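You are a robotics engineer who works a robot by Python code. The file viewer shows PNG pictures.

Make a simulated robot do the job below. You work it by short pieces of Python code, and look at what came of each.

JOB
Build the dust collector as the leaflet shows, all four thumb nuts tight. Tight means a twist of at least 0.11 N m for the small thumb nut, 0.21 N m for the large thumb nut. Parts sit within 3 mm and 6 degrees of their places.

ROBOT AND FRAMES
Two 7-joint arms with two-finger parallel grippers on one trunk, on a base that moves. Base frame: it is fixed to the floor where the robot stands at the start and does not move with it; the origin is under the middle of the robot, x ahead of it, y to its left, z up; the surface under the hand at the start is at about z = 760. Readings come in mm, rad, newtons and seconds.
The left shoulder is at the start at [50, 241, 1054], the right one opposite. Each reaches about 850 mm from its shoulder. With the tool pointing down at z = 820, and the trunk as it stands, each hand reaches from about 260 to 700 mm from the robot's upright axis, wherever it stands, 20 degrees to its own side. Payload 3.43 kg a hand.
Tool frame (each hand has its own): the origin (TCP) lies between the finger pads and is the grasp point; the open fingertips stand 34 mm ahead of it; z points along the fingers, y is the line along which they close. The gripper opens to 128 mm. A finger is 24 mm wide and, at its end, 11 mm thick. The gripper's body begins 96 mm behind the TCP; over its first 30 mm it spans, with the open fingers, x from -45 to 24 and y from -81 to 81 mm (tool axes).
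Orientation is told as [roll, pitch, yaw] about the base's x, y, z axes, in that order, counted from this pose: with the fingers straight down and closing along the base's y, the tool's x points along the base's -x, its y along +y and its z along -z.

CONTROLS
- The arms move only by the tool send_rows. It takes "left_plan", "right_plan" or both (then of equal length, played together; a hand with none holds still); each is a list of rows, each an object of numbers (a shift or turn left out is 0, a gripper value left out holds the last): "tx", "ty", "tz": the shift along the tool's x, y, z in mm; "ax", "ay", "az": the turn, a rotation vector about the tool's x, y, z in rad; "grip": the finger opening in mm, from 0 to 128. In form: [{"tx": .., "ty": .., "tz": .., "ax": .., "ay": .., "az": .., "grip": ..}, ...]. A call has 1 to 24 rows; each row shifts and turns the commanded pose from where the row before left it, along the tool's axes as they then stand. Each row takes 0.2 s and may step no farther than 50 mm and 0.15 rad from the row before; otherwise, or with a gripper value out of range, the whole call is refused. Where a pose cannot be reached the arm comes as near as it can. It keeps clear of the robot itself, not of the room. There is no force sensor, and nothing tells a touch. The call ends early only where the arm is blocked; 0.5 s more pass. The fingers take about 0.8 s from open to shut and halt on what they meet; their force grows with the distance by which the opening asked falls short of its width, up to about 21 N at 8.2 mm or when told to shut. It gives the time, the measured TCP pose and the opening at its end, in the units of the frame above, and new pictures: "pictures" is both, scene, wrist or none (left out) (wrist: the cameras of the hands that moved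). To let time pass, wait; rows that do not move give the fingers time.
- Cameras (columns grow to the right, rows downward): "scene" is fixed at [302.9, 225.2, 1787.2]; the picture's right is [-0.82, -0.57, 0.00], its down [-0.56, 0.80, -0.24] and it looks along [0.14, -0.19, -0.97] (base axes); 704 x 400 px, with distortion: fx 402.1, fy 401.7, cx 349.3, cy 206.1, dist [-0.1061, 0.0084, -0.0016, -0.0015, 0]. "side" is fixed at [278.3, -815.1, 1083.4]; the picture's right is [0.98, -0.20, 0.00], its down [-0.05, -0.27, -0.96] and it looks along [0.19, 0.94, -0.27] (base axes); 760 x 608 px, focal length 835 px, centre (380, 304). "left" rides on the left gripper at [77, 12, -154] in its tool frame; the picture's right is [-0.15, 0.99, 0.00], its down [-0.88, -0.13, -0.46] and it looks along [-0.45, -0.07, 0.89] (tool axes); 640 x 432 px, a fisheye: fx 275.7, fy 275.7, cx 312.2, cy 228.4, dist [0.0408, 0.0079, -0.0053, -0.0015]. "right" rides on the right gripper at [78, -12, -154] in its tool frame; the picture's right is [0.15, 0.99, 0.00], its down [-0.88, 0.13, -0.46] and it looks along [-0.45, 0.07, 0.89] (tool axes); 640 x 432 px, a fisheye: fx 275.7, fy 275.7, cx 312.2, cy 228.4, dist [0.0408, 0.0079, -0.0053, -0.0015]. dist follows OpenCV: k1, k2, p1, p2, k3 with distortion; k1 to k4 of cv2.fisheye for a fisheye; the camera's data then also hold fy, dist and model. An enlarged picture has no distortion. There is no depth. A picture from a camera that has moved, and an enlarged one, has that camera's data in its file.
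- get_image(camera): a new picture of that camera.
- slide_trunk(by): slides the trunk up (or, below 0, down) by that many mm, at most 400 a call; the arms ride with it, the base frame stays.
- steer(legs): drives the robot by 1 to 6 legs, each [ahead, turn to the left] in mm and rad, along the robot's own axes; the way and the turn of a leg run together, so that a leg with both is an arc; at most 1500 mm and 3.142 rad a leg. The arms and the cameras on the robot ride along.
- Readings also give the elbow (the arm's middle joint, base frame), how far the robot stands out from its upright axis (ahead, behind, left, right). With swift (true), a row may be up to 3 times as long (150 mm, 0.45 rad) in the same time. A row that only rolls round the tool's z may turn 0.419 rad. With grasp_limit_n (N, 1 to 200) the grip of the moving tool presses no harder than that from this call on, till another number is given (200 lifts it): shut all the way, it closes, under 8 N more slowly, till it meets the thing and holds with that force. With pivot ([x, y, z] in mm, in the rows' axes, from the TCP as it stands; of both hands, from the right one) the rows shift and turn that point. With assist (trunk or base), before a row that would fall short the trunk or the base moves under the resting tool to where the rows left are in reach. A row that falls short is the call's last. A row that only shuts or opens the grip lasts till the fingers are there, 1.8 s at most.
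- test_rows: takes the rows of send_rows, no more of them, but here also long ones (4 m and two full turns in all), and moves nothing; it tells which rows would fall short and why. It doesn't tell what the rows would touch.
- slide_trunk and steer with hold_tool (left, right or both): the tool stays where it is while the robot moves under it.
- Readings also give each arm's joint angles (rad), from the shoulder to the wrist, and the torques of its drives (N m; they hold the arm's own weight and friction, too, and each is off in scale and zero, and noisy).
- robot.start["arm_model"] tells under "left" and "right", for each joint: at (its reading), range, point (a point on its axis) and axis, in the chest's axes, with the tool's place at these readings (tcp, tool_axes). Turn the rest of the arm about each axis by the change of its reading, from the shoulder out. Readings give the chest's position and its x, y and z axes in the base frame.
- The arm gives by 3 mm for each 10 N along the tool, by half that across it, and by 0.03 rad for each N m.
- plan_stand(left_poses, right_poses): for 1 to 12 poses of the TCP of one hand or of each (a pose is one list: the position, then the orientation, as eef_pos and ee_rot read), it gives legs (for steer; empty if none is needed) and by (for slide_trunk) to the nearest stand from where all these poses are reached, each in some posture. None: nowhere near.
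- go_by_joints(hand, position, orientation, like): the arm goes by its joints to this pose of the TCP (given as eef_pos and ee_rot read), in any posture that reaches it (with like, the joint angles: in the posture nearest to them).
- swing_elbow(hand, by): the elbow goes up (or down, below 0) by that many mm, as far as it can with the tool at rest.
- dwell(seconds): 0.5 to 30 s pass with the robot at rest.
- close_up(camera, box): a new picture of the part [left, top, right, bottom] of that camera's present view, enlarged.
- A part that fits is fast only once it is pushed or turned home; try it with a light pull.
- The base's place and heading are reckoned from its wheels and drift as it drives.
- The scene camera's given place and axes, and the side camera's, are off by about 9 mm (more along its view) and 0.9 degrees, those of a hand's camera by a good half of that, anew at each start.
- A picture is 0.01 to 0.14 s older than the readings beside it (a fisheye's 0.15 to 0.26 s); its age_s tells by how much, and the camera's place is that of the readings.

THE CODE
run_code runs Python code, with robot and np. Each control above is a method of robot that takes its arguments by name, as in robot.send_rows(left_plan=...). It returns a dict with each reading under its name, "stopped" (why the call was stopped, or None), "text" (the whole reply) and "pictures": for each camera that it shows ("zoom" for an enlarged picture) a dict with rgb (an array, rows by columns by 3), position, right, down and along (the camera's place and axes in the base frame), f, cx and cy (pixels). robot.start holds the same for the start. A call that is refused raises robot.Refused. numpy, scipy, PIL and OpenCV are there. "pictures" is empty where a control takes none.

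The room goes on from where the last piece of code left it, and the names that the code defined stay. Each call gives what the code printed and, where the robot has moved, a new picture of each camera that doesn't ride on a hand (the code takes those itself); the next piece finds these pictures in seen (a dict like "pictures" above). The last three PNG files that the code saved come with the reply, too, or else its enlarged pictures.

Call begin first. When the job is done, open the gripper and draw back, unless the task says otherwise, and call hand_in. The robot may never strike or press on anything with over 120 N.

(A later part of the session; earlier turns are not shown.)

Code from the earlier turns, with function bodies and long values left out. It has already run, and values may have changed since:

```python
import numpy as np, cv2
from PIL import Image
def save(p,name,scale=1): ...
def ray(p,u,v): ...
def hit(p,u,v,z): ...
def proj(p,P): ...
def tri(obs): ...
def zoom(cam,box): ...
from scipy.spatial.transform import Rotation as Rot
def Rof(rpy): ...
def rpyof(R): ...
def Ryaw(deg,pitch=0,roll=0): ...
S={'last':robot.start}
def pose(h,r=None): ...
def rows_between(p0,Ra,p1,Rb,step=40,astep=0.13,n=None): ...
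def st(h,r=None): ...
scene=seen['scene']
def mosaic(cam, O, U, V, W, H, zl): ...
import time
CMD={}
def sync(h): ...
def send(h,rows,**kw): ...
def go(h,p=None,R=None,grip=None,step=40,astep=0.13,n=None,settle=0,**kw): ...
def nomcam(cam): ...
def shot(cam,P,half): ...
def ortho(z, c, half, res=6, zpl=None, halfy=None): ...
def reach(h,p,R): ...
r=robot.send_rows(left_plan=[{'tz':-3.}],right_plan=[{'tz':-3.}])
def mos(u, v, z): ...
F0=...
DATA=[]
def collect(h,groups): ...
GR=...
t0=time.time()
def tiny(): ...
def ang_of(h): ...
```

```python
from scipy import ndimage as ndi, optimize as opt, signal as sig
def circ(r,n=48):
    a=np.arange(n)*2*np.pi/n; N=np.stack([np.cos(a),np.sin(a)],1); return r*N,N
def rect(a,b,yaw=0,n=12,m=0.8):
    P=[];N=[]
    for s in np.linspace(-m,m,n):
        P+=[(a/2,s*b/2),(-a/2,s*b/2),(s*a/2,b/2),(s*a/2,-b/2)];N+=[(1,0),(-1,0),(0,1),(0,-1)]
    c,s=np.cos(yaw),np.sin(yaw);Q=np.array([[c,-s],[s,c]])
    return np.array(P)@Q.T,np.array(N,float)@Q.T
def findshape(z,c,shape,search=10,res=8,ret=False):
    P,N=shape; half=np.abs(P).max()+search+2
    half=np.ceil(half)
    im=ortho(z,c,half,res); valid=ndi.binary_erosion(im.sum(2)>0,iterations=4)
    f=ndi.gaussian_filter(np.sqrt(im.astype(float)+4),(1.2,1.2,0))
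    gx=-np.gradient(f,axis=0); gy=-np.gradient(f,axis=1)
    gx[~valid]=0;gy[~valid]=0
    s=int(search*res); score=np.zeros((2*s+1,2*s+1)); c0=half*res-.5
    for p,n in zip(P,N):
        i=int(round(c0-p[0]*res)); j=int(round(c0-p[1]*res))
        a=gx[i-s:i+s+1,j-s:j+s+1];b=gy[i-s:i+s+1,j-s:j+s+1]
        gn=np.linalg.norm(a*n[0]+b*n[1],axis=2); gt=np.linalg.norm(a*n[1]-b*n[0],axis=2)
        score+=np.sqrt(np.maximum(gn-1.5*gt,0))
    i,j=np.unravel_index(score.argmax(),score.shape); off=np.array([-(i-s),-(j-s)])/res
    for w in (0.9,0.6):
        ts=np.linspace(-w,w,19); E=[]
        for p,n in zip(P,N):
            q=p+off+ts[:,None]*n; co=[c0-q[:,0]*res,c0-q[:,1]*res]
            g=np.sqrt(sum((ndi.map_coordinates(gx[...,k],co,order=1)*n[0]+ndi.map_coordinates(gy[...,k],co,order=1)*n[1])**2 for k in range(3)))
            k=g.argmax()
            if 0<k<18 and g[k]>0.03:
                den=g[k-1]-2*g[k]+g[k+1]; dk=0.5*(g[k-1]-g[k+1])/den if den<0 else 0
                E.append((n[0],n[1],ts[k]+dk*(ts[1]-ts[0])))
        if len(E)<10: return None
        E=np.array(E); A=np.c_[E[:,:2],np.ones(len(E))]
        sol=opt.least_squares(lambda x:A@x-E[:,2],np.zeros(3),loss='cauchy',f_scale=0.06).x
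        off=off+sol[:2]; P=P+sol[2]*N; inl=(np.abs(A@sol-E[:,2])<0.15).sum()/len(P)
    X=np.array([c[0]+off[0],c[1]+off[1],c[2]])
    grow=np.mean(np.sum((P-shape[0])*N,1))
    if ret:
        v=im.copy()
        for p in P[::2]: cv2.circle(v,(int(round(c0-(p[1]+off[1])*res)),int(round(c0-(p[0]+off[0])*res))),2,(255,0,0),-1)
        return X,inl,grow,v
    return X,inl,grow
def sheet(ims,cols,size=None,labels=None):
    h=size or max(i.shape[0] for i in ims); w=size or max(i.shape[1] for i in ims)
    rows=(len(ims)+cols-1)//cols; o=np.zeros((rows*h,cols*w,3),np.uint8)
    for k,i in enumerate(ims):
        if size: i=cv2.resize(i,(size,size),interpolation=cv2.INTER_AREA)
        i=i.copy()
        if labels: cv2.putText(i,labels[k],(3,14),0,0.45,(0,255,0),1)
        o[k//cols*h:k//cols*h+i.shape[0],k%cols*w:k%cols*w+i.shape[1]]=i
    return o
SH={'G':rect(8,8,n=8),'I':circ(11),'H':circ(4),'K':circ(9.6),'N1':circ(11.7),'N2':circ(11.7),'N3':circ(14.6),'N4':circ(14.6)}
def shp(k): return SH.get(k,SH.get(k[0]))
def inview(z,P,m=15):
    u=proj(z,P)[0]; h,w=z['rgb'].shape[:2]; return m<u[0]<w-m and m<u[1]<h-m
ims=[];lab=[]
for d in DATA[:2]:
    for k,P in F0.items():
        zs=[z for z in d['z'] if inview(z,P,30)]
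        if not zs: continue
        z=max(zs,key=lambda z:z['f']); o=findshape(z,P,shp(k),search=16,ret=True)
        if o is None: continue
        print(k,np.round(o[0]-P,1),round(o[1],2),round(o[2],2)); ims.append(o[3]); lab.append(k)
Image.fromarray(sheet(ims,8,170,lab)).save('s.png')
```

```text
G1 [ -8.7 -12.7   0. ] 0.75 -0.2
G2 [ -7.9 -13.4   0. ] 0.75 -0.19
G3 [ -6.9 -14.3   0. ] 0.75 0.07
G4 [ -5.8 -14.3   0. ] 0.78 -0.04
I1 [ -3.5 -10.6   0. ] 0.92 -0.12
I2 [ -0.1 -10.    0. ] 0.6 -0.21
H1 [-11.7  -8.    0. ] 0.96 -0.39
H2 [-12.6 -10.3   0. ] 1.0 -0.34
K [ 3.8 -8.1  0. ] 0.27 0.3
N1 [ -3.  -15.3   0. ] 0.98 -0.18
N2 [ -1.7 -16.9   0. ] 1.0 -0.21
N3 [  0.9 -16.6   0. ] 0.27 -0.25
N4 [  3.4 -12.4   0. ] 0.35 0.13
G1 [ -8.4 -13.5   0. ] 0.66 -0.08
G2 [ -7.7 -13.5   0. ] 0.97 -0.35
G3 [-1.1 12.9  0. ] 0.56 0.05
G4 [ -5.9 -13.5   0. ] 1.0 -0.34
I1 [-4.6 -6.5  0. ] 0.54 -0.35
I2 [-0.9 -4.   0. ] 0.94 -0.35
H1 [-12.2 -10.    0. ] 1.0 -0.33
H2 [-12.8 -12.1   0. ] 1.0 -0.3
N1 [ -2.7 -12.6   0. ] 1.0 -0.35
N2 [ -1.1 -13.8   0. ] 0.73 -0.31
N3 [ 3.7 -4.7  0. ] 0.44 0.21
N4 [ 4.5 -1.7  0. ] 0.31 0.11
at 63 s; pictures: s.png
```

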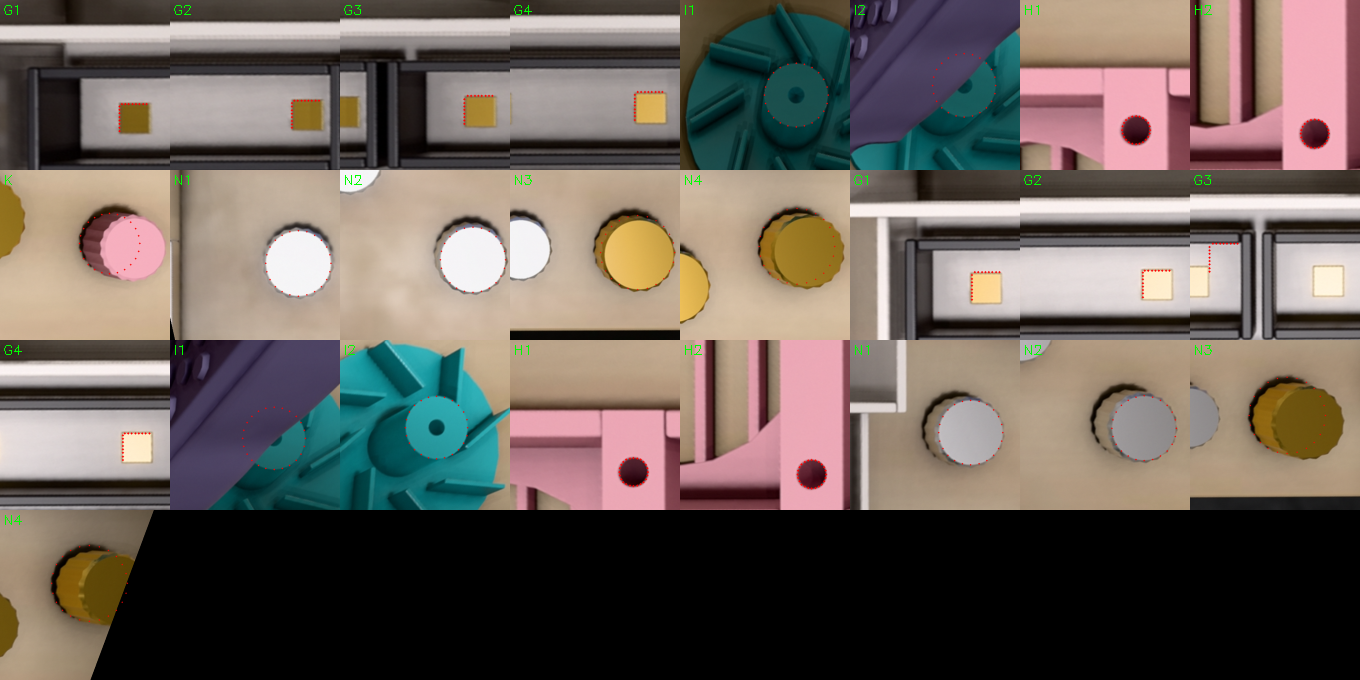

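```python
def T4(p,R):
    T=np.eye(4);T[:3,:3]=R;T[:3,3]=p;return T
def orth(A):
    u,s,vt=np.linalg.svd(A);return u@vt
def camT(z): return T4(z['position'],orth(np.stack([z['right'],z['down'],z['along']],1)))
def withT(z,T):
    o=dict(z); o.update(position=T[:3,3].copy(),right=T[:3,0].copy(),down=T[:3,1].copy(),along=T[:3,2].copy()); return o
def v2T(v): return T4(v[:3],Rot.from_rotvec(v[3:]).as_matrix())
def T2v(T): return np.r_[T[:3,3],Rot.from_matrix(T[:3,:3]).as_rotvec()]
inv=np.linalg.inv
def meanT(Ts): return T4(np.mean([T[:3,3] for T in Ts],0),orth(np.mean([T[:3,:3] for T in Ts],0)))
NOM={'right':meanT([inv(T4(*d['tool']))@camT(d['z'][0]) for d in DATA if d['z'] and d['h']=='right'])}
print(NOM['right'])
F={k:v.copy() for k,v in F0.items()}
for k,o in dict(G1=(-8.5,-13),G2=(-8,-13.4),G3=(-7,-14),G4=(-6,-14),I1=(-3.5,-10),I2=(0,-10),H1=(-12,-9),H2=(-12.6,-11),K=(2,-16),N1=(-3,-15),N2=(-1.5,-16),N3=(0,-16),N4=(1,-16)).items(): F[k][:2]+=o
def detect_all(search,thr=0.6,data=None):
    for d in data or DATA:
        d['obs']={}
        for k,P in F.items():
            zs=[z for z in d['z'] if inview(z,P,25)]
            if not zs: continue
            z=max(zs,key=lambda z:z['f'])
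            if 'T' in d: z=withT(z,d['T'])
            o=findshape(z,P,shp(k),search=search)
            if o is None or o[1]<thr: continue
            c=inv(camT(z))@np.r_[o[0],1]; d['obs'][k]=(c[:2]/c[2],o[1],o[2])
detect_all(8,0.7)
print([len(d['obs']) for d in DATA])
XC={'right':NOM['right'].copy()}
def bundle(sp=0.9,sr=0.002,spx=0.0004):
    D=[d for d in DATA if len(d.get('obs',{}))>=2]; ks=[k for k in F if sum(k in d['obs'] for d in D)>=2]; hs=sorted({d['h'] for d in D})
    base=[camT(d['z'][0])@inv(NOM[d['h']]) for d in D]
    def unpack(x):
        X={h:NOM[h]@v2T(x[6*i:6*i+6]*[1,1,1,.003,.003,.003]) for i,h in enumerate(hs)}; n=6*len(hs)
        P={k:x[n+3*i:n+3*i+3] for i,k in enumerate(ks)}; n+=3*len(ks)
        return X,P,[b@v2T(x[n+6*i:n+6*i+6]*[1,1,1,.003,.003,.003]) for i,b in enumerate(base)]
    w=np.array([1/sp]*3+[1/sr]*3)
    def res(x):
        X,P,T=unpack(x); r=[]
        for d,t,b in zip(D,T,base):
            C=inv(t@X[d['h']])
            for k,o in d['obs'].items():
                if k in P:
                    c=C[:3,:3]@P[k]+C[:3,3]; r.append((c[:2]/c[2]-o[0])/spx)
            r.append(T2v(inv(t)@b)*w); r.append(T2v(inv(t)@T4(*d['tool']))*w)
        return np.concatenate(r)
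    x0=np.r_[np.zeros(6*len(hs)),np.concatenate([F[k] for k in ks]),np.zeros(6*len(D))]
    s=opt.least_squares(res,x0,loss='soft_l1',f_scale=1.5,max_nfev=40); X,P,T=unpack(s.x)
    cov=inv(s.jac.T@s.jac); print('sd handeye',np.round(np.sqrt(np.diag(cov))[:6*len(hs)],2))
    e=[]
    for d,t in zip(D,T):
        d['Tt']=t; d['T']=t@X[d['h']]; C=inv(d['T'])
        for k,o in d['obs'].items():
            if k in P: c=C[:3,:3]@P[k]+C[:3,3]; e.append(np.linalg.norm(c[:2]/c[2]-o[0])*c[2])
    print('reproj mm med',np.median(e),'90%',np.percentile(e,90),len(e))
    F.update({k:v.copy() for k,v in P.items()}); XC.update(X)
    for h in hs: print(h,np.round(T2v(inv(NOM[h])@X[h]),4),X[h][:3,3])
    return D
t0=time.time(); D=bundle(); print(time.time()-t0)
print({k:np.round(v,1) for k,v in F.items()})
```

```text
[[ 1.46567799e-01 -8.80645865e-01 -4.50533840e-01  7.73608116e+01]
 [ 9.89200607e-01  1.30392742e-01  6.69319911e-02 -1.16227482e+01]
 [-1.97038418e-04 -4.55478423e-01  8.90246801e-01 -1.54035745e+02]
 [ 0.00000000e+00  0.00000000e+00  0.00000000e+00  1.00000000e+00]]
[10, 8, 4, 5, 3, 4, 4, 6, 5, 5, 3, 3, 5, 2, 6, 2, 4, 3, 10, 6, 9, 9, 8, 10]
sd handeye [0.23 0.45 0.83 0.25 0.3  0.53]
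reproj mm med 0.05151001526775952 90% 0.16182609469173911 134
right [ 2.7178 -1.249  -2.6045  0.0038 -0.0105 -0.0028] [  80.03251796   -9.27150435 -155.78598449]
36.65178346633911
{'G1': array([355.3, 129.2, 766.1]), 'G2': array([355.3,  89.3, 765.8]), 'G3': array([355.3,  54.1, 766. ]), 'G4': array([355.4,  14.1, 766. ]), 'I1': array([ 555.6, -129. ,  775. ]), 'I2': array([ 537. , -264.5,  774.8]), 'H1': array([416.9, 272.4, 783. ]), 'H2': array([344.7, 272.4, 783. ]), 'K': array([ 333.5, -294.1,  773.9]), 'N1': array([366.9, -99.5, 771.3]), 'N2': array([ 331. , -143.8,  771.4]), 'N3': array([ 333.2, -187.3,  774. ]), 'N4': array([ 346.8, -239.8,  774. ])}
at 63 s; pictures: none, as the robot has not moved
```

```python
detect_all(3,0.65)
print([len(d['obs']) for d in DATA])
D=bundle()
print({k:np.round(v,2) for k,v in F.items()})
np.set_printoptions(suppress=True,linewidth=200)
def dif(Ta,Tb): return np.r_[Ta[:3,3]-Tb[:3,3],1000*Rot.from_matrix(Ta[:3,:3]@Tb[:3,:3].T).as_rotvec()]
A=[]
for d in D:
    if len(d['obs'])<5: continue
    a=dif(T4(*d['tool']),d['Tt']); b=dif(camT(d['z'][0])@inv(NOM[d['h']]),d['Tt']); c=dif(T4(*d['cmd']),d['Tt']); A.append(np.r_[a,b,c])
    print(len(d['obs']),np.round(a,1),np.round(b,1),np.round(c,1))
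A=np.array(A);print(np.round(A.mean(0),2));print(np.round(A.std(0),2))
for k in F: print(k,np.round(np.median([d['obs'][k][2] for d in D if k in d['obs']] or [9]),2),sum(k in d['obs'] for d in D),end='; ')
```

```text
[9, 9, 6, 5, 5, 4, 4, 6, 6, 7, 4, 3, 5, 2, 6, 5, 5, 3, 11, 6, 9, 9, 8, 10]
sd handeye [0.22 0.44 0.83 0.24 0.3  0.51]
reproj mm med 0.06216314526849644 90% 0.20662545862199028 147
right [ 2.7277 -1.3063 -2.5727  0.0036 -0.0105 -0.0028] [  80.07006883   -9.26705969 -155.73164173]
{'G1': array([355.34, 129.18, 766.03]), 'G2': array([355.32,  89.32, 765.79]), 'G3': array([355.32,  54.17, 765.83]), 'G4': array([355.39,  14.08, 765.96]), 'I1': array([ 555.58, -128.94,  775.06]), 'I2': array([ 536.92, -264.41,  775.01]), 'H1': array([416.88, 272.31, 783.1 ]), 'H2': array([344.66, 272.36, 783.01]), 'K': array([ 333.51, -294.33,  773.61]), 'N1': array([366.94, -99.52, 771.26]), 'N2': array([ 331.07, -143.81,  771.35]), 'N3': array([ 333.18, -187.32,  774.  ]), 'N4': array([ 346.81, -239.8 ,  774.  ])}
9 [-0.4 -0.9 -0.6 -1.8 -0.3 -0.2] [ 0.2 -0.6 -0.2 -0.4 -0.3 -1.5] [-0.8  0.1  0.5  0.2  0.7 -0.2]
9 [-0.1  0.   0.5  0.6  0.3 -0.4] [ 0.3 -0.1 -0.4  0.9  0.5 -0.6] [-0.1 -1.5  0.9  0.6 -0.7 -0.4]
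6 [ 0.2 -1.  -0.6 -0.4 -0.9  0.4] [ 0.  -0.3 -0.8 -1.2  0.2  0.2] [-0.7 -1.2 -0.3 -3.2  0.5 -1. ]
5 [-0.6  0.3 -0.7 -0.4 -0.4  0.2] [ 0.2  0.2 -0.4  1.2  0.4  0.8] [-0.1 -1.   1.1  1.6  4.6 -1.6]
5 [ 0.7  0.2  0.5 -1.4  0.3  0.1] [ 0.2 -1.2  0.4  0.7 -0.8  1.1] [-1.1 -1.4  0.2  0.5  5.3 -1.7]
6 [-1.1 -0.9  1.2  1.2  0.9 -0.7] [-0.1 -0.9 -1.  -0.3 -0.1  0.3] [ 0.3 -1.5  1.2  4.2  0.9 -0.1]
6 [-0.6  0.1  0.5  0.5 -0.9  0.7] [ 0.  -0.5 -1.2 -0.7  0.4 -0. ] [ 0.8 -1.4  0.8  2.5  2.1  0.1]
7 [ 1.1  0.8  0.4 -1.5 -0.6 -0.2] [-0.7  0.  -0.6  0.1  0.4 -0.2] [-0.7 -1.4  0.9  0.6  4.3 -0.1]
5 [-0.1  0.1 -0.3 -0.3  1.4 -1.2] [ 0.1  0.3  0.1  0.9 -0.8 -2. ] [-0.4 -0.6  0.6 -0.3  5.4  0.4]
6 [-0.4  0.   0.   0.5 -0.9 -0.6] [-1.1  0.1  0.1 -0.7  0.9 -1. ] [-0.8 -1.4  0.1  1.5  1.   1.3]
5 [ 0.8  0.1 -0.7  0.8 -1.   0.6] [ 0.8 -0.2 -0.5 -0.7 -0.2  1.1] [-1.1 -1.3 -0.1 -1.3 -0.   3.5]
5 [-0.1  0.2 -0.6  1.2  0.1 -0.8] [ 0.3 -0.6  0.3 -0.3  0.8  0.3] [-0.8 -1.3  1.   1.2  0.   3.4]
11 [ 0.6  0.6 -0.5 -0.  -0.1 -1.7] [ 0.1  0.1 -1.   1.2  0.5  0.2] [-0.9 -0.8  0.6  1.9 -2.3 -1.2]
6 [-0.4  0.1 -0.7  0.6  0.7  1.6] [-0.8  0.4  0.5  0.7  0.4  0.5] [-1.  -1.2 -0.  -0.3 -1.4 -0.7]
9 [ 0.5  0.2 -0.3 -1.4 -1.  -1.2] [-0.4 -0.8  0.1 -2.6  0.3 -2.2] [-0.2 -0.5 -0.4 -2.4  6.  -2.2]
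9 [ 0.3  0.   0.9  0.1 -0.9  0.5] [ 0.4 -0.6 -0.6 -0.9 -0.5  0.3] [-1.  -1.5 -0.3  0.1 -1.9 -0.5]
8 [-0.1  0.5 -0.1 -0.1  1.1 -0.2] [ 0.6  0.8  1.2 -0.1 -0.5  0.3] [-0.6 -1.4  0.4 -0.1  3.1  0.8]
10 [-0.1  1.2  0.3  1.1  0.9  0.3] [-0.6 -0.   0.1  0.4 -0.3 -0.9] [-1.3 -1.8  0.6  1.1  2.9  1.3]
[ 0.01  0.09 -0.05 -0.04 -0.08 -0.16 -0.03 -0.21 -0.21 -0.11  0.07 -0.2  -0.58 -1.17  0.43  0.47  1.69  0.06]
[0.56 0.55 0.58 0.94 0.78 0.79 0.49 0.49 0.61 0.94 0.51 0.95 0.52 0.44 0.5  1.67 2.55 1.51]
G1 -0.08 18; G2 -0.19 18; G3 -0.28 19; G4 -0.3 14; I1 0.04 10; I2 0.04 10; H1 -0.41 8; H2 -0.37 7; K 0.45 5; N1 -0.09 20; N2 -0.1 18; N3 9.0 0; N4 9.0 0;
at 63 s; pictures: none, as the robot has not moved
```

```python
def toolest(h,z):
    return meanT([T4(*pose(h)),camT(z)@inv(NOM[h])])
def localize(h,zs,keys=None,search=2.5,verbose=True):
    Tt=toolest(h,zs[0]); obs=[]
    for k in (keys or FK):
        P=F[k]; c=[z for z in zs if inview(withT(z,Tt@XC[h]),P,25)]
        if not c: continue
        z=withT(max(c,key=lambda z:z['f']),Tt@XC[h]); o=findshape(z,P,shp(k),search=search)
        if o is None or o[1]<0.65: continue
        c=inv(camT(z))@np.r_[o[0],1]; obs.append((P,c[:2]/c[2],k))
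    def res(x):
        C=inv(Tt@v2T(x*[1,1,1,.003,.003,.003])@XC[h]); r=[x/np.array([.42,.42,.42,.22,.22,.22])]
        for P,u,k in obs:
            c=C[:3,:3]@P+C[:3,3]; r.append((c[:2]/c[2]-u)/0.0004)
        return np.concatenate(r)
    s=opt.least_squares(res,np.zeros(6),loss='soft_l1',f_scale=1.5)
    T=Tt@v2T(s.x*[1,1,1,.003,.003,.003])
    if verbose: print('loc',[o[2] for o in obs],np.round(s.x,2),'rms',np.round(np.sqrt(np.mean(s.fun[6:]**2)),2) if obs else None)
    return T
FK=['G1','G2','G3','G4','I1','I2','H1','H2','N1','N2']
def look(h,targets,feats=True):
    S['last']=robot.dwell(seconds=0.5); zs=[]
    for P,half in targets: zs.append(shot(h,P,half))
    ex=[]
    if feats:
        c=nomcam(h)
        for P,half in [((F['G1']+F['G4'])/2,80),(F['I1'],40),((F['H1']+F['H2'])/2,55),((F['N1']+F['N2'])/2,50)]:
            v=np.array(P)-c['position']; ang=np.degrees(np.arccos(v@c['along']/np.linalg.norm(v))); u=proj(c,P)[0]
            if ang<52 and 40<u[1]<290:
                z=shot(h,P,half)
                if z: ex.append(z)
        T=localize(h,zs+ex)
    else: T=toolest(h,zs[0])
    out=[dict(withT(z,T@XC[h]),Tt=T) for z in zs]
    return out
HV=[]
HT=[([455,100,790],62),([455,-10,790],62),([375,100,790],62),([375,-10,790],62)]
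for p,ang in [([500,55,915],(0,0,0)),([430,-20,915],(-90,0,0)),([350,35,915],(-180,0,0)),([430,100,925],(-270,0,0))]:
    R=Ryaw(*ang); t=reach('right',p,R)
    if 'every' not in t: print(p,ang,t); continue
    go('right',p,R); HV.append(look('right',HT))
def grid(im,c,half,res,halfy=None,step=10):
    hy=halfy or half; im=im.copy()
    for x in np.arange(np.ceil((c[0]-half)/step)*step,c[0]+half,step):
        v=int(round((c[0]+half-x)*res-.5)); cv2.line(im,(0,v),(8,v),(255,0,0),1); cv2.putText(im,str(int(x)),(10,v+4),0,0.4,(255,0,0),1)
    for y in np.arange(np.ceil((c[1]-hy)/step)*step,c[1]+hy,step):
        u=int(round((c[1]+hy-y)*res-.5)); cv2.line(im,(u,0),(u,8),(255,0,0),1); cv2.putText(im,str(int(y)),(u-10,20),0,0.4,(255,0,0),1)
    return im
c=[415,45,770]
Image.fromarray(grid(ortho(HV[0],c,100,5,halfy=140),c,100,5,140)).save('a.png')
Image.fromarray(grid(ortho(HV[2],c,100,5,halfy=140),c,100,5,140)).save('b.png')
```

```text
loc ['G1', 'G2', 'G3', 'G4', 'I1', 'H1', 'H2'] [-0.05  0.17  0.29  0.28  0.02  0.12] rms 1.21
loc ['G1', 'G2', 'G3', 'G4', 'I1', 'N1', 'N2'] [-0.    0.08 -0.05  0.09  0.11 -0.44] rms 0.65
loc ['G1', 'G2', 'G3', 'G4', 'H1', 'H2', 'N1', 'N2'] [-0.15 -0.43 -0.22  0.01 -0.03  0.18] rms 0.44
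loc ['G1', 'G2', 'G3', 'G4'] [-0.21  0.34  0.08 -0.04 -0.    0.1 ] rms 0.74
at 75 s; pictures: scene, side, a.png, b.png
```

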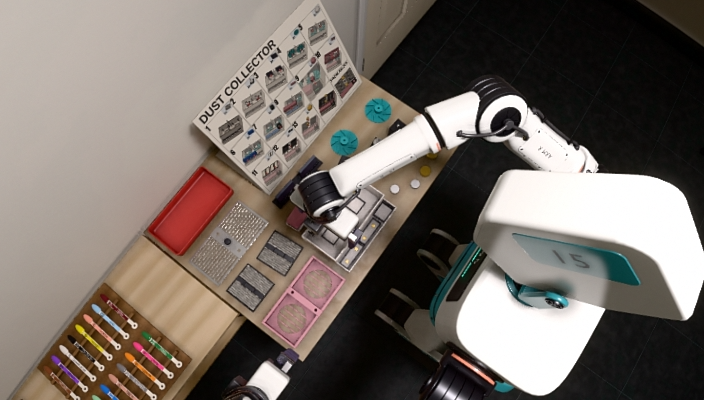

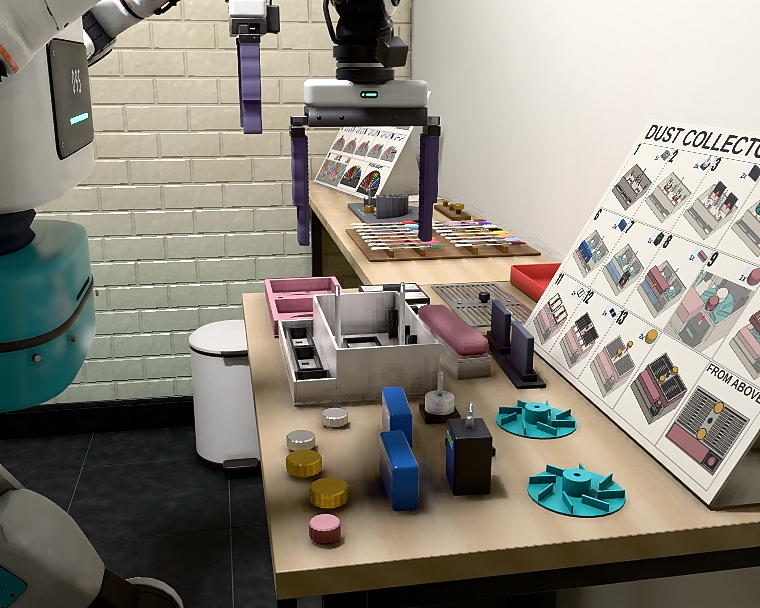

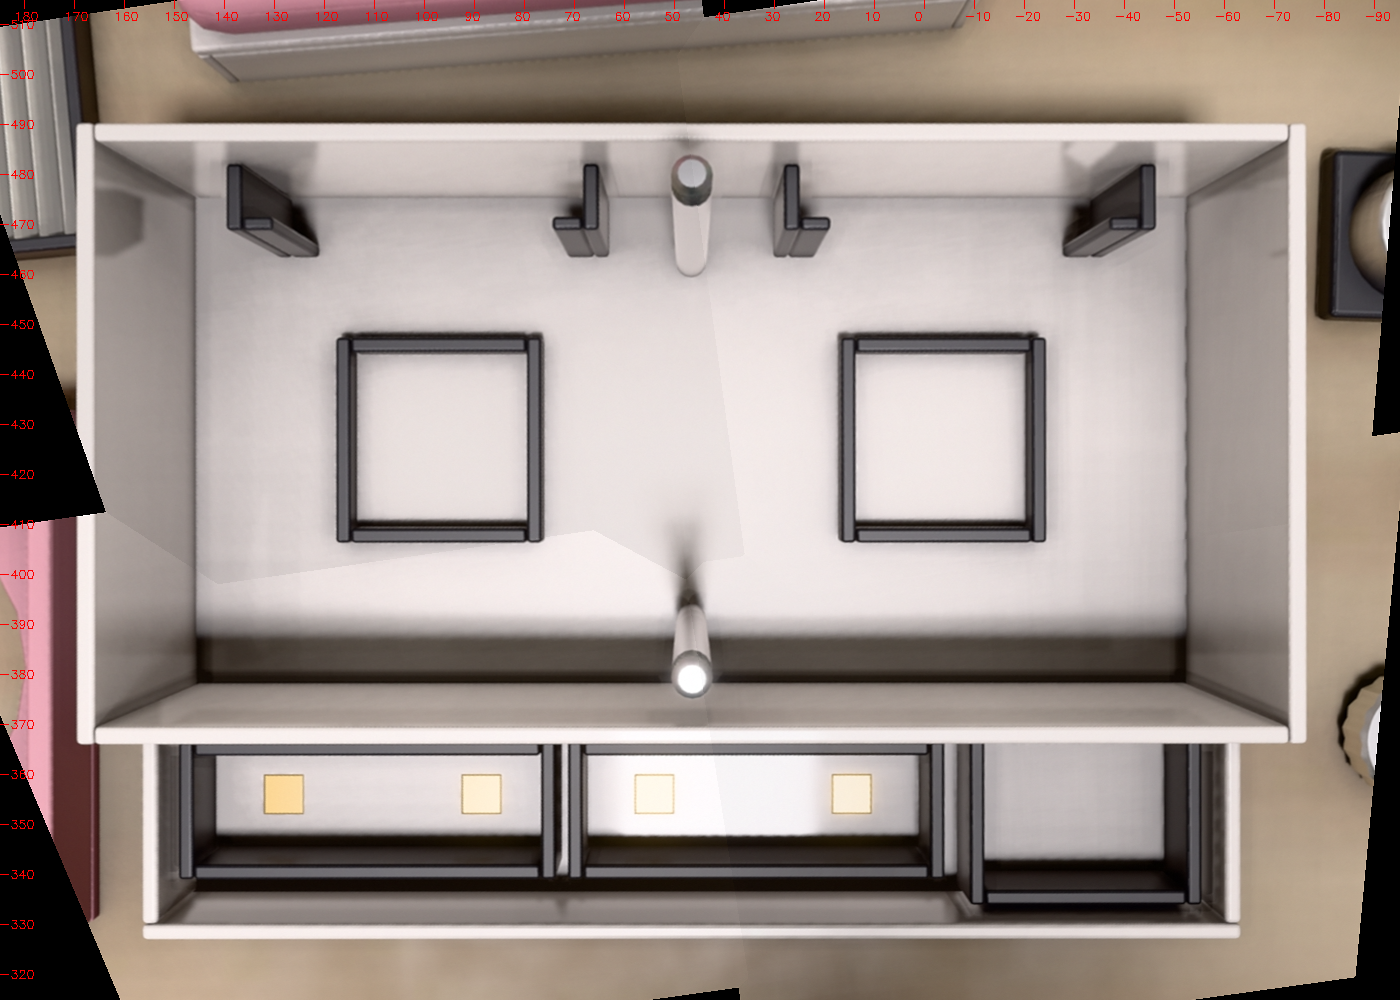

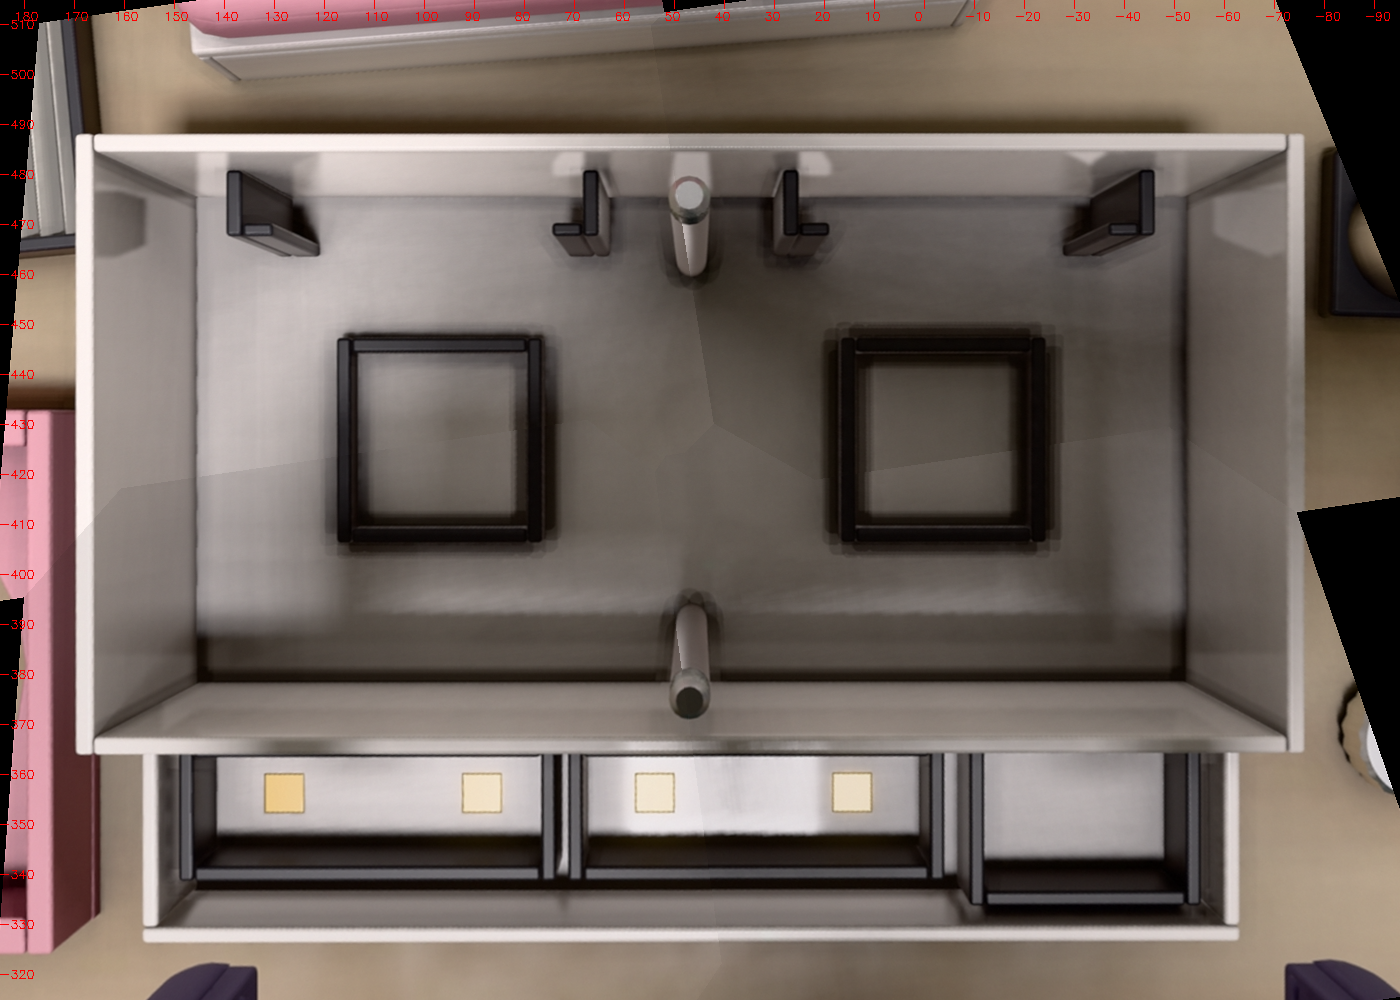

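```python
def seg(a,b,n=None,m=0.08,sp=3.):
    a=np.array(a,float);b=np.array(b,float); L=np.linalg.norm(b-a); n=n or max(3,int(L/sp))
    s=np.linspace(m,1-m,n)[:,None]; return np.c_[a+s*(b-a),np.tile((b-a)/L,(n,1))]
def rectE(cx,cy,z,hx,hy,n=10,m=0.1,sides='NESW'):
    c=dict(N=([cx+hx,cy-hy,z],[cx+hx,cy+hy,z]),W=([cx+hx,cy+hy,z],[cx-hx,cy+hy,z]),S=([cx-hx,cy+hy,z],[cx-hx,cy-hy,z]),E=([cx-hx,cy-hy,z],[cx+hx,cy-hy,z]))
    return np.vstack([seg(*c[k],n=n,m=m) for k in sides])
def circE(cx,cy,z,r,n=32,a0=0,a1=360):
    a=np.radians(a0+(a1-a0)*(np.arange(n)+.5)/n); return np.c_[cx+r*np.cos(a),cy+r*np.sin(a),np.full(n,z),-np.sin(a),np.cos(a),np.zeros(n)]
def xf(E,T): return np.c_[E[:,:3]@T[:3,:3].T+T[:3,3],E[:,3:6]@T[:3,:3].T]
def Tz(x,y,z,deg=0): return T4([x,y,z],Rot.from_euler('z',deg,degrees=True).as_matrix())
def gimg(z):
    if '_g' not in z:
        f=ndi.gaussian_filter(np.sqrt(z['rgb'].astype(np.float32)+6),(0.9,0.9,0)); z['_g']=(np.gradient(f,axis=1),np.gradient(f,axis=0))
    return z['_g']
def edgesearch(z,E,rng,thr=0.06):
    gu,gv=gimg(z); h,w=gu.shape[:2]
    dep=(E[:,:3]-z['position'])@z['along']
    u=proj(z,E[:,:3]); t=proj(z,E[:,:3]+0.5*E[:,3:6])-u; tl=np.linalg.norm(t,axis=1); t/=np.maximum(tl,1e-9)[:,None]; n=np.c_[-t[:,1],t[:,0]]
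    ppm=z['f']/np.maximum(dep,1); s=np.linspace(-1,1,41); R=np.maximum(rng*ppm,2.0)
    q=u[:,None,:]+s[None,:,None]*R[:,None,None]*n[:,None,:]
    ok=(dep>20)&(q[...,0].min(1)>2)&(q[...,1].min(1)>2)&(q[...,0].max(1)<w-3)&(q[...,1].max(1)<h-3)
    co=[q[...,1],q[...,0]]; gn=0;gt=0
    for k in range(3):
        a=ndi.map_coordinates(gu[...,k],co,order=1);b=ndi.map_coordinates(gv[...,k],co,order=1)
        gn=gn+(a*n[:,:1]+b*n[:,1:])**2; gt=gt+(a*t[:,:1]+b*t[:,1:])**2
    gn=np.sqrt(gn);gt=np.sqrt(gt); pk=np.zeros_like(gn,bool); pk[:,1:-1]=(gn[:,1:-1]>=gn[:,:-2])&(gn[:,1:-1]>gn[:,2:])
    sc=np.where(pk&(gt<0.45*gn)&(gn>thr),np.sqrt(gn)*np.exp(-0.7*s**2),0); k=sc.argmax(1); i=np.arange(len(E)); ok&=sc[i,k]>0; k=np.clip(k,1,39)
    den=gn[i,k-1]-2*gn[i,k]+gn[i,k+1]; dk=np.where(den<-1e-9,0.5*(gn[i,k-1]-gn[i,k+1])/np.minimum(den,-1e-9),0)
    return ok,u+((s[k]+dk*0.05)*R)[:,None]*n,n,ppm
def fit(model,x0,views,rngs=(1.5,1.0,0.6),prior=None,verbose=True,fs=0.12):
    # model(dict, view)->edges ; x0 dict
    ks=list(x0); x=np.array([x0[k] for k in ks],float); xi=x.copy()
    pr=np.array([(prior or {}).get(k,30.) for k in ks])
    for rng in rngs:
        ob=[edgesearch(z,model(dict(zip(ks,x)),z),rng) for z in views]
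        def res(x):
            d=dict(zip(ks,x)); r=[(x-xi)/pr*0.3]
            for z,(ok,q,n,ppm) in zip(views,ob):
                if ok.any(): r.append(np.sum((proj(z,model(d,z)[ok,:3])-q[ok])*n[ok],1)/ppm[ok])
            return np.concatenate(r)
        s=opt.least_squares(res,x,loss='cauchy',f_scale=max(fs,rng*0.2),diff_step=None,max_nfev=30); x=s.x
    r=s.fun[len(x):]; d=dict(zip(ks,map(float,x)))
    if verbose: print({k:round(v,2) for k,v in d.items()},'n',len(r),'inl',round(float(np.mean(np.abs(r)<0.2)),2) if len(r) else 0)
    return d
def draw(z,E,scale=1.5,col=(255,0,0),im=None):
    if im is None: im=cv2.resize(z['rgb'],None,fx=scale,fy=scale,interpolation=cv2.INTER_CUBIC)
    for u in proj(z,E[:,:3]):
        if abs(u).max()<5000: cv2.circle(im,tuple(int(round(a*16)) for a in (u+.5)*scale-.5),20,col,-1,cv2.LINE_AA,4)
    return im
def put(im,name='a.png'): Image.fromarray(im).save(name)
allv=[z for v in HV for z in v]
print([np.round(v[0]['position'],1) for v in HV])
rim=fit(lambda d,z:np.vstack([rectE(d['x'],d['y'],d['z'],d['hx'],d['hy'],20),rectE(d['x'],d['y'],d['z'],d['hx']-d['t'],d['hy']-d['t'],20)]),dict(x=427,y=46.7,z=820,hx=51.5,hy=102.5,t=2.5),allv,(1.2,1.2,1,.6))
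for y in (96.7,-3.3):
    fit(lambda d,z:np.vstack([rectE(d['x'],d['y'],d['z'],d['h'],d['h']),rectE(d['x'],d['y'],d['z'],d['h']+d['t'],d['h']+d['t'])]),dict(x=427,y=y,z=772,h=17.7,t=2.5),allv,(1,.6,.5))
c=[415,45,785]
put(np.vstack([grid(ortho(HV[1],c,95,4.5,halfy=140),c,95,4.5,140),grid(ortho(HV[3],c,95,4.5,halfy=140),c,95,4.5,140)]))
```

```text
[array([ 420.3,   47.2, 1070.4]), array([ 422.2,   60.8, 1070.2]), array([ 431.1,   45.3, 1070.1]), array([ 440.4,   21.2, 1081.1])]
{'x': 426.96, 'y': 46.73, 'z': 818.13, 'hx': 52.14, 'hy': 103.17, 't': 2.82} n 657 inl 0.83
{'x': 426.6, 'y': 97.19, 'z': 771.81, 'h': 17.78, 't': 2.32} n 485 inl 0.88
{'x': 426.72, 'y': -3.67, 'z': 771.73, 'h': 17.83, 't': 2.27} n 472 inl 0.83
at 75 s; pictures: a.png
```

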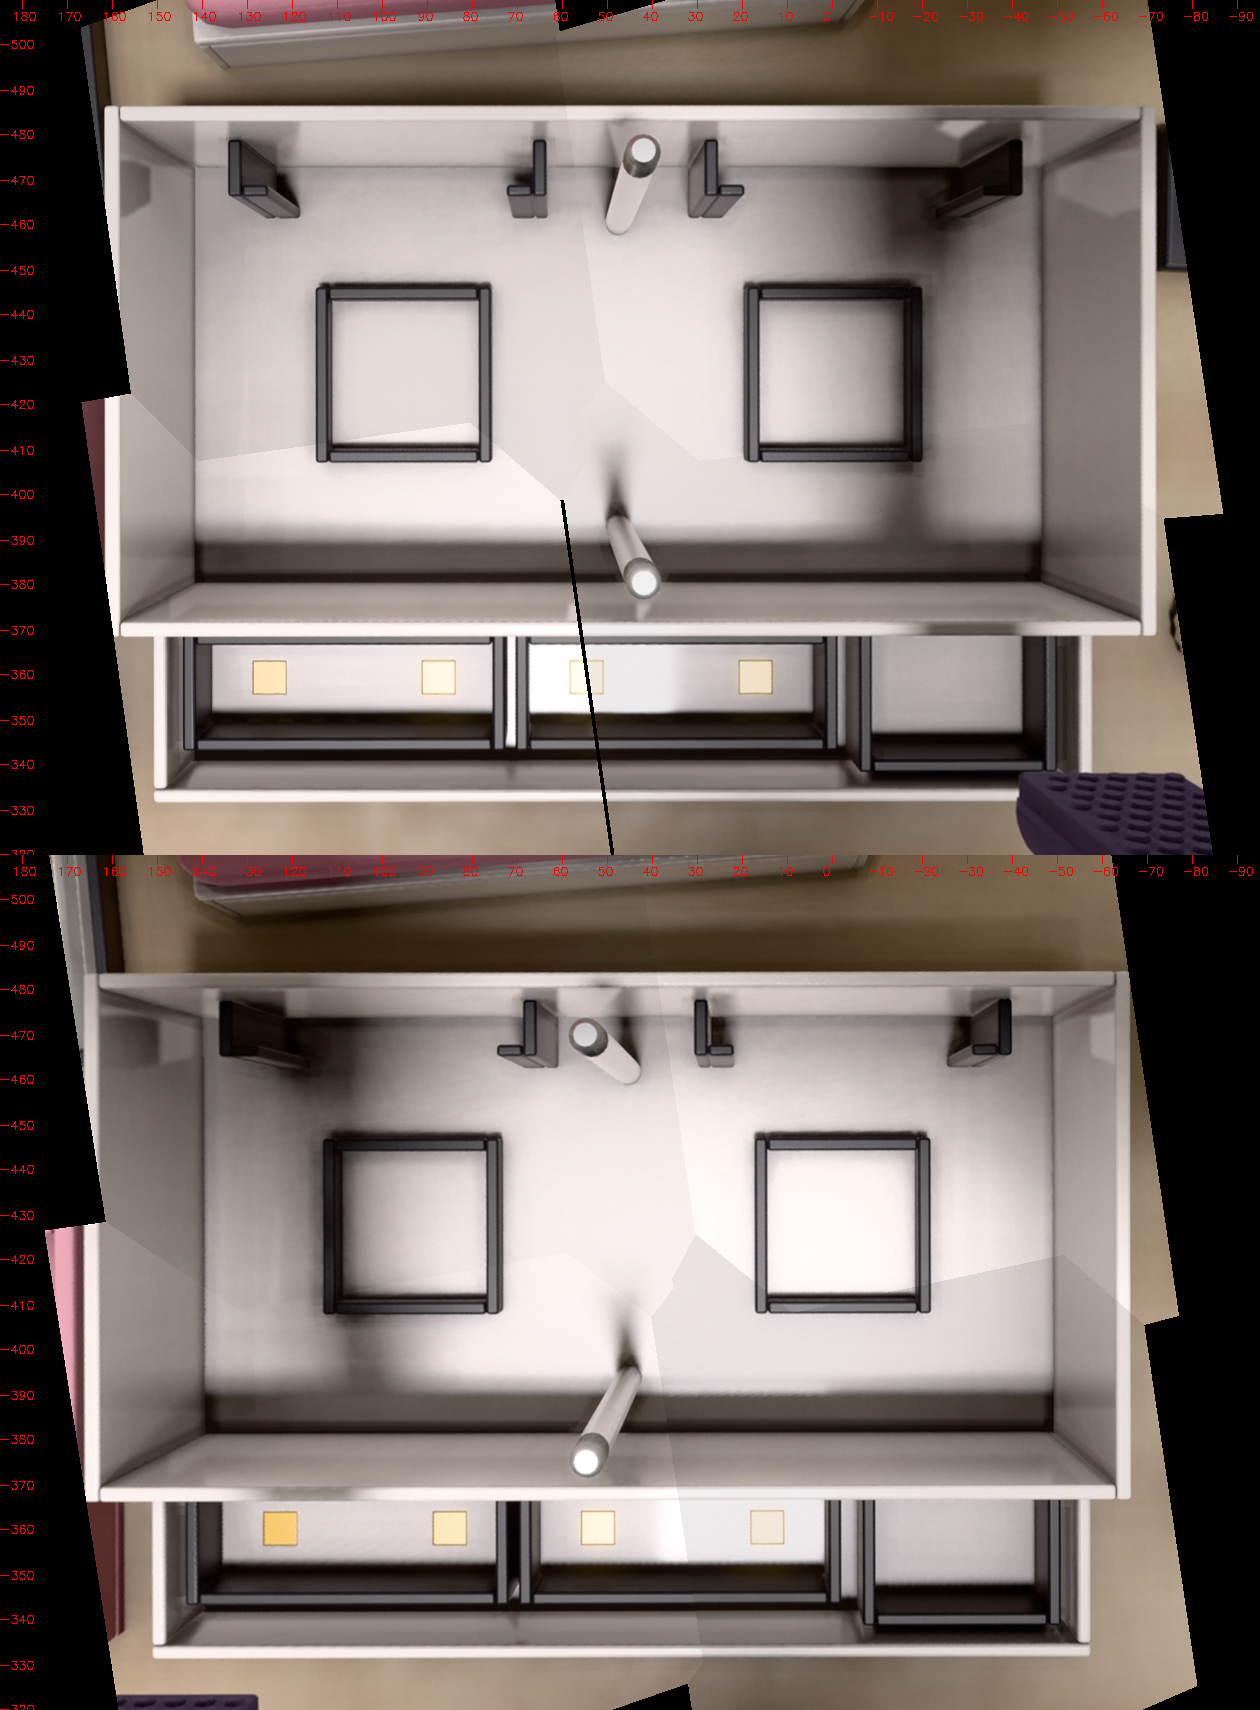

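```python
for p,ang in [([400,-10,925],(-270,0,0)),([450,37,925],(-180,0,0)),([420,110,925],(-90,0,0)),([400,55,925],(0,0,0))]:
    R=Ryaw(*ang); t=reach('right',p,R)
    if 'every' not in t: print(p,ang,t); continue
    go('right',p,R); HV.append(look('right',HT))
allv=[z for v in HV for z in v]
print([np.round(v[0]['position'],1) for v in HV])
rim=fit(lambda d,z:np.vstack([rectE(d['x'],d['y'],d['z'],d['hx'],d['hy'],20),rectE(d['x'],d['y'],d['z'],d['hx']-d['t'],d['hy']-d['t'],20)]),rim,allv,(1.2,1.2,1,.6))
for y in (97.2,-3.7):
    fit(lambda d,z:np.vstack([rectE(d['x'],d['y'],d['z'],d['h'],d['h']),rectE(d['x'],d['y'],d['z'],d['h']+d['t'],d['h']+d['t'])]),dict(x=426.7,y=y,z=772,h=17.7,t=2.5),allv,(1,.6,.5))
c=[370,45,783]
put(np.vstack([grid(ortho(HV[k],c,45,5,halfy=120),c,45,5,120) for k in (7,4)]))
```

```text
loc ['G1', 'G2', 'G3', 'G4', 'I1', 'N1', 'N2'] [ 0.01  0.19 -0.01 -0.04 -0.04  0.  ] rms 0.56
loc ['I1', 'H1', 'H2'] [ 0.26 -0.13  0.43  0.06 -0.02 -0.73] rms 0.46
loc ['G1', 'G2', 'G3', 'G4'] [ 0.22 -0.28  0.28  0.02  0.06 -0.  ] rms 0.85
loc ['G1', 'G2', 'G3', 'H1', 'H2', 'N1', 'N2'] [ 0.2  -0.42 -0.13  0.14  0.02 -0.64] rms 0.68
[array([ 420.3,   47.2, 1070.4]), array([ 422.2,   60.8, 1070.2]), array([ 431.1,   45.3, 1070.1]), array([ 440.4,   21.2, 1081.1]), array([ 409.7,  -89.6, 1080.5]), array([ 530.5,   47.4, 1080.7]), array([ 411.3,  191.9, 1080.2]), array([ 320. ,   45.3, 1081.5])]
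{'x': 426.97, 'y': 46.7, 'z': 818.41, 'hx': 52.07, 'hy': 103.03, 't': 2.83} n 1386 inl 0.79
{'x': 426.62, 'y': 97.18, 'z': 771.76, 'h': 17.79, 't': 2.32} n 1028 inl 0.85
{'x': 426.74, 'y': -3.62, 'z': 772.09, 'h': 17.81, 't': 2.27} n 1007 inl 0.77
at 87 s; pictures: scene, side, a.png
```

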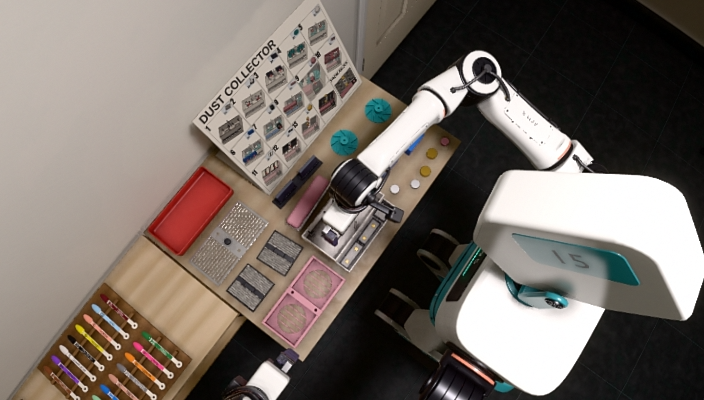

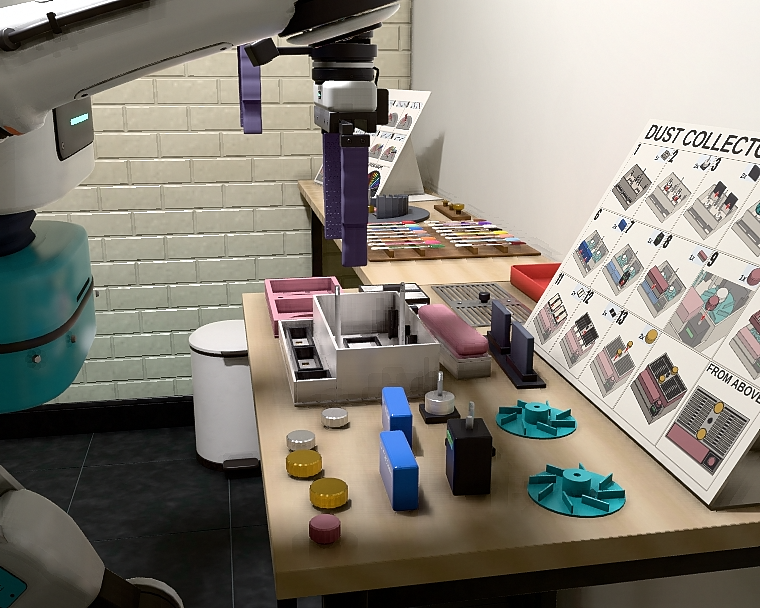

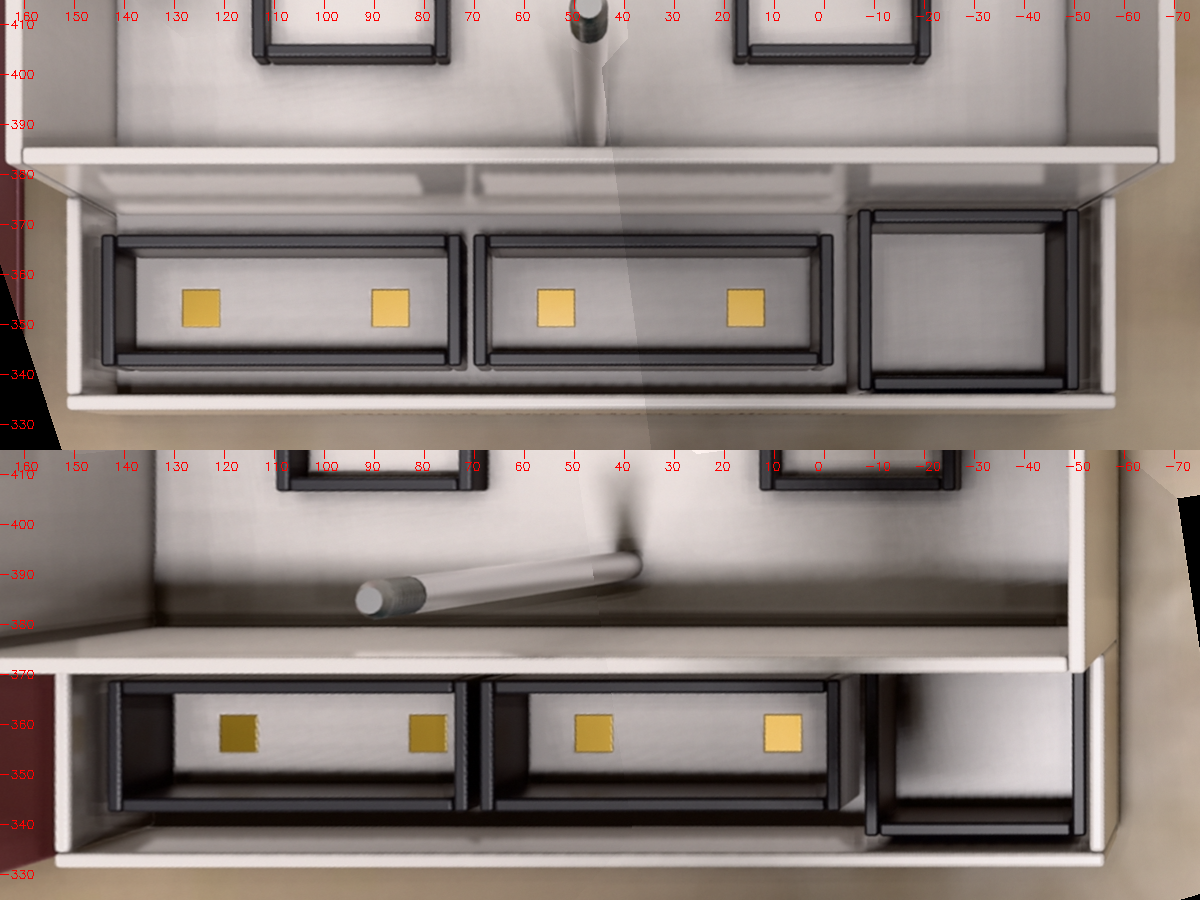

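```python
def pock(d,z=None): return np.vstack([rectE(d['x'],d['y'],d['z'],d['hx'],d['hy']),rectE(d['x'],d['y'],d['z'],d['hx']+2.35,d['hy']+2.35)])
PK={}
for k,x0 in dict(B1=dict(x=355.3,y=109.2,z=780,hx=10.8,hy=33.6),B2=dict(x=355.3,y=34.2,z=780,hx=10.8,hy=33.6),C=dict(x=355.3,y=-29.2,z=780,hx=15.8,hy=19.6)).items():
    PK[k]=fit(pock,x0,allv,(1.1,.8,.6,.5))
tray=fit(lambda d,z:np.vstack([seg([d['x'],-52,d['z']],[d['x'],146,d['z']],20),seg([d['x']+2.8,-52,d['z']],[d['x']+2.8,146,d['z']],20)]+[seg([340,46.7+s*h,d['z']],[368,46.7+s*h,d['z']],8) for s in(-1,1) for h in (d['hy'],d['hy']-2.8)]),dict(x=333.2,z=787,hy=103.05),allv,(1.1,.8,.6))
# posts: tip discs
for x,ims in ((391,[]),(463,[])):
    fit(lambda d,z:circE(d['x'],d['y'],d['z'],d['r'],16),dict(x=x,y=46.7,z=852.5,r=2.1),[z for v in HV[:4] for z in v],(1.2,.8,.6))
def guides(d,z=None):
    E=[]
    for c in (46.7+d['c'],46.7-d['c']):
        for s in (-1,1):
            y=c+s*d['h']; y2=y+s*2.4
            E+= [seg([d['x']+1,y,d['z']],[d['x']+8,y,d['z']],5),seg([d['x']-1,y2,d['z']],[d['x']+8,y2,d['z']],5),seg([d['x'],y-s*1,d['z']],[d['x'],y-s*5,d['z']],4),seg([d['x']-2.1,y-s*1,d['z']],[d['x']-2.1,y-s*5,d['z']],4)]
    return np.vstack(E)
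GD=fit(guides,dict(c=50.4,h=31,x=466,z=800),allv,(1.1,.8,.6))
z=HV[0][0]; z2=HV[7][1]
put(np.hstack([draw(z,guides(GD),1.2),draw(z2,guides(GD),1.2)]))
```

```text
{'x': 355.0, 'y': 109.41, 'z': 779.83, 'hx': 10.7, 'hy': 33.65} n 562 inl 0.7
{'x': 355.04, 'y': 34.14, 'z': 779.96, 'hx': 10.73, 'hy': 34.08} n 624 inl 0.78
{'x': 355.26, 'y': -29.48, 'z': 780.32, 'hx': 15.49, 'hy': 19.55} n 532 inl 0.68
{'x': 332.94, 'z': 788.26, 'hy': 102.98} n 581 inl 0.73
{'x': 391.03, 'y': 46.66, 'z': 857.1, 'r': 2.04} n 89 inl 0.83
{'x': 462.85, 'y': 46.71, 'z': 857.32, 'r': 1.99} n 89 inl 0.98
{'c': 50.02, 'h': 31.01, 'x': 466.06, 'z': 800.47} n 566 inl 0.65
at 87 s; pictures: a.png
```

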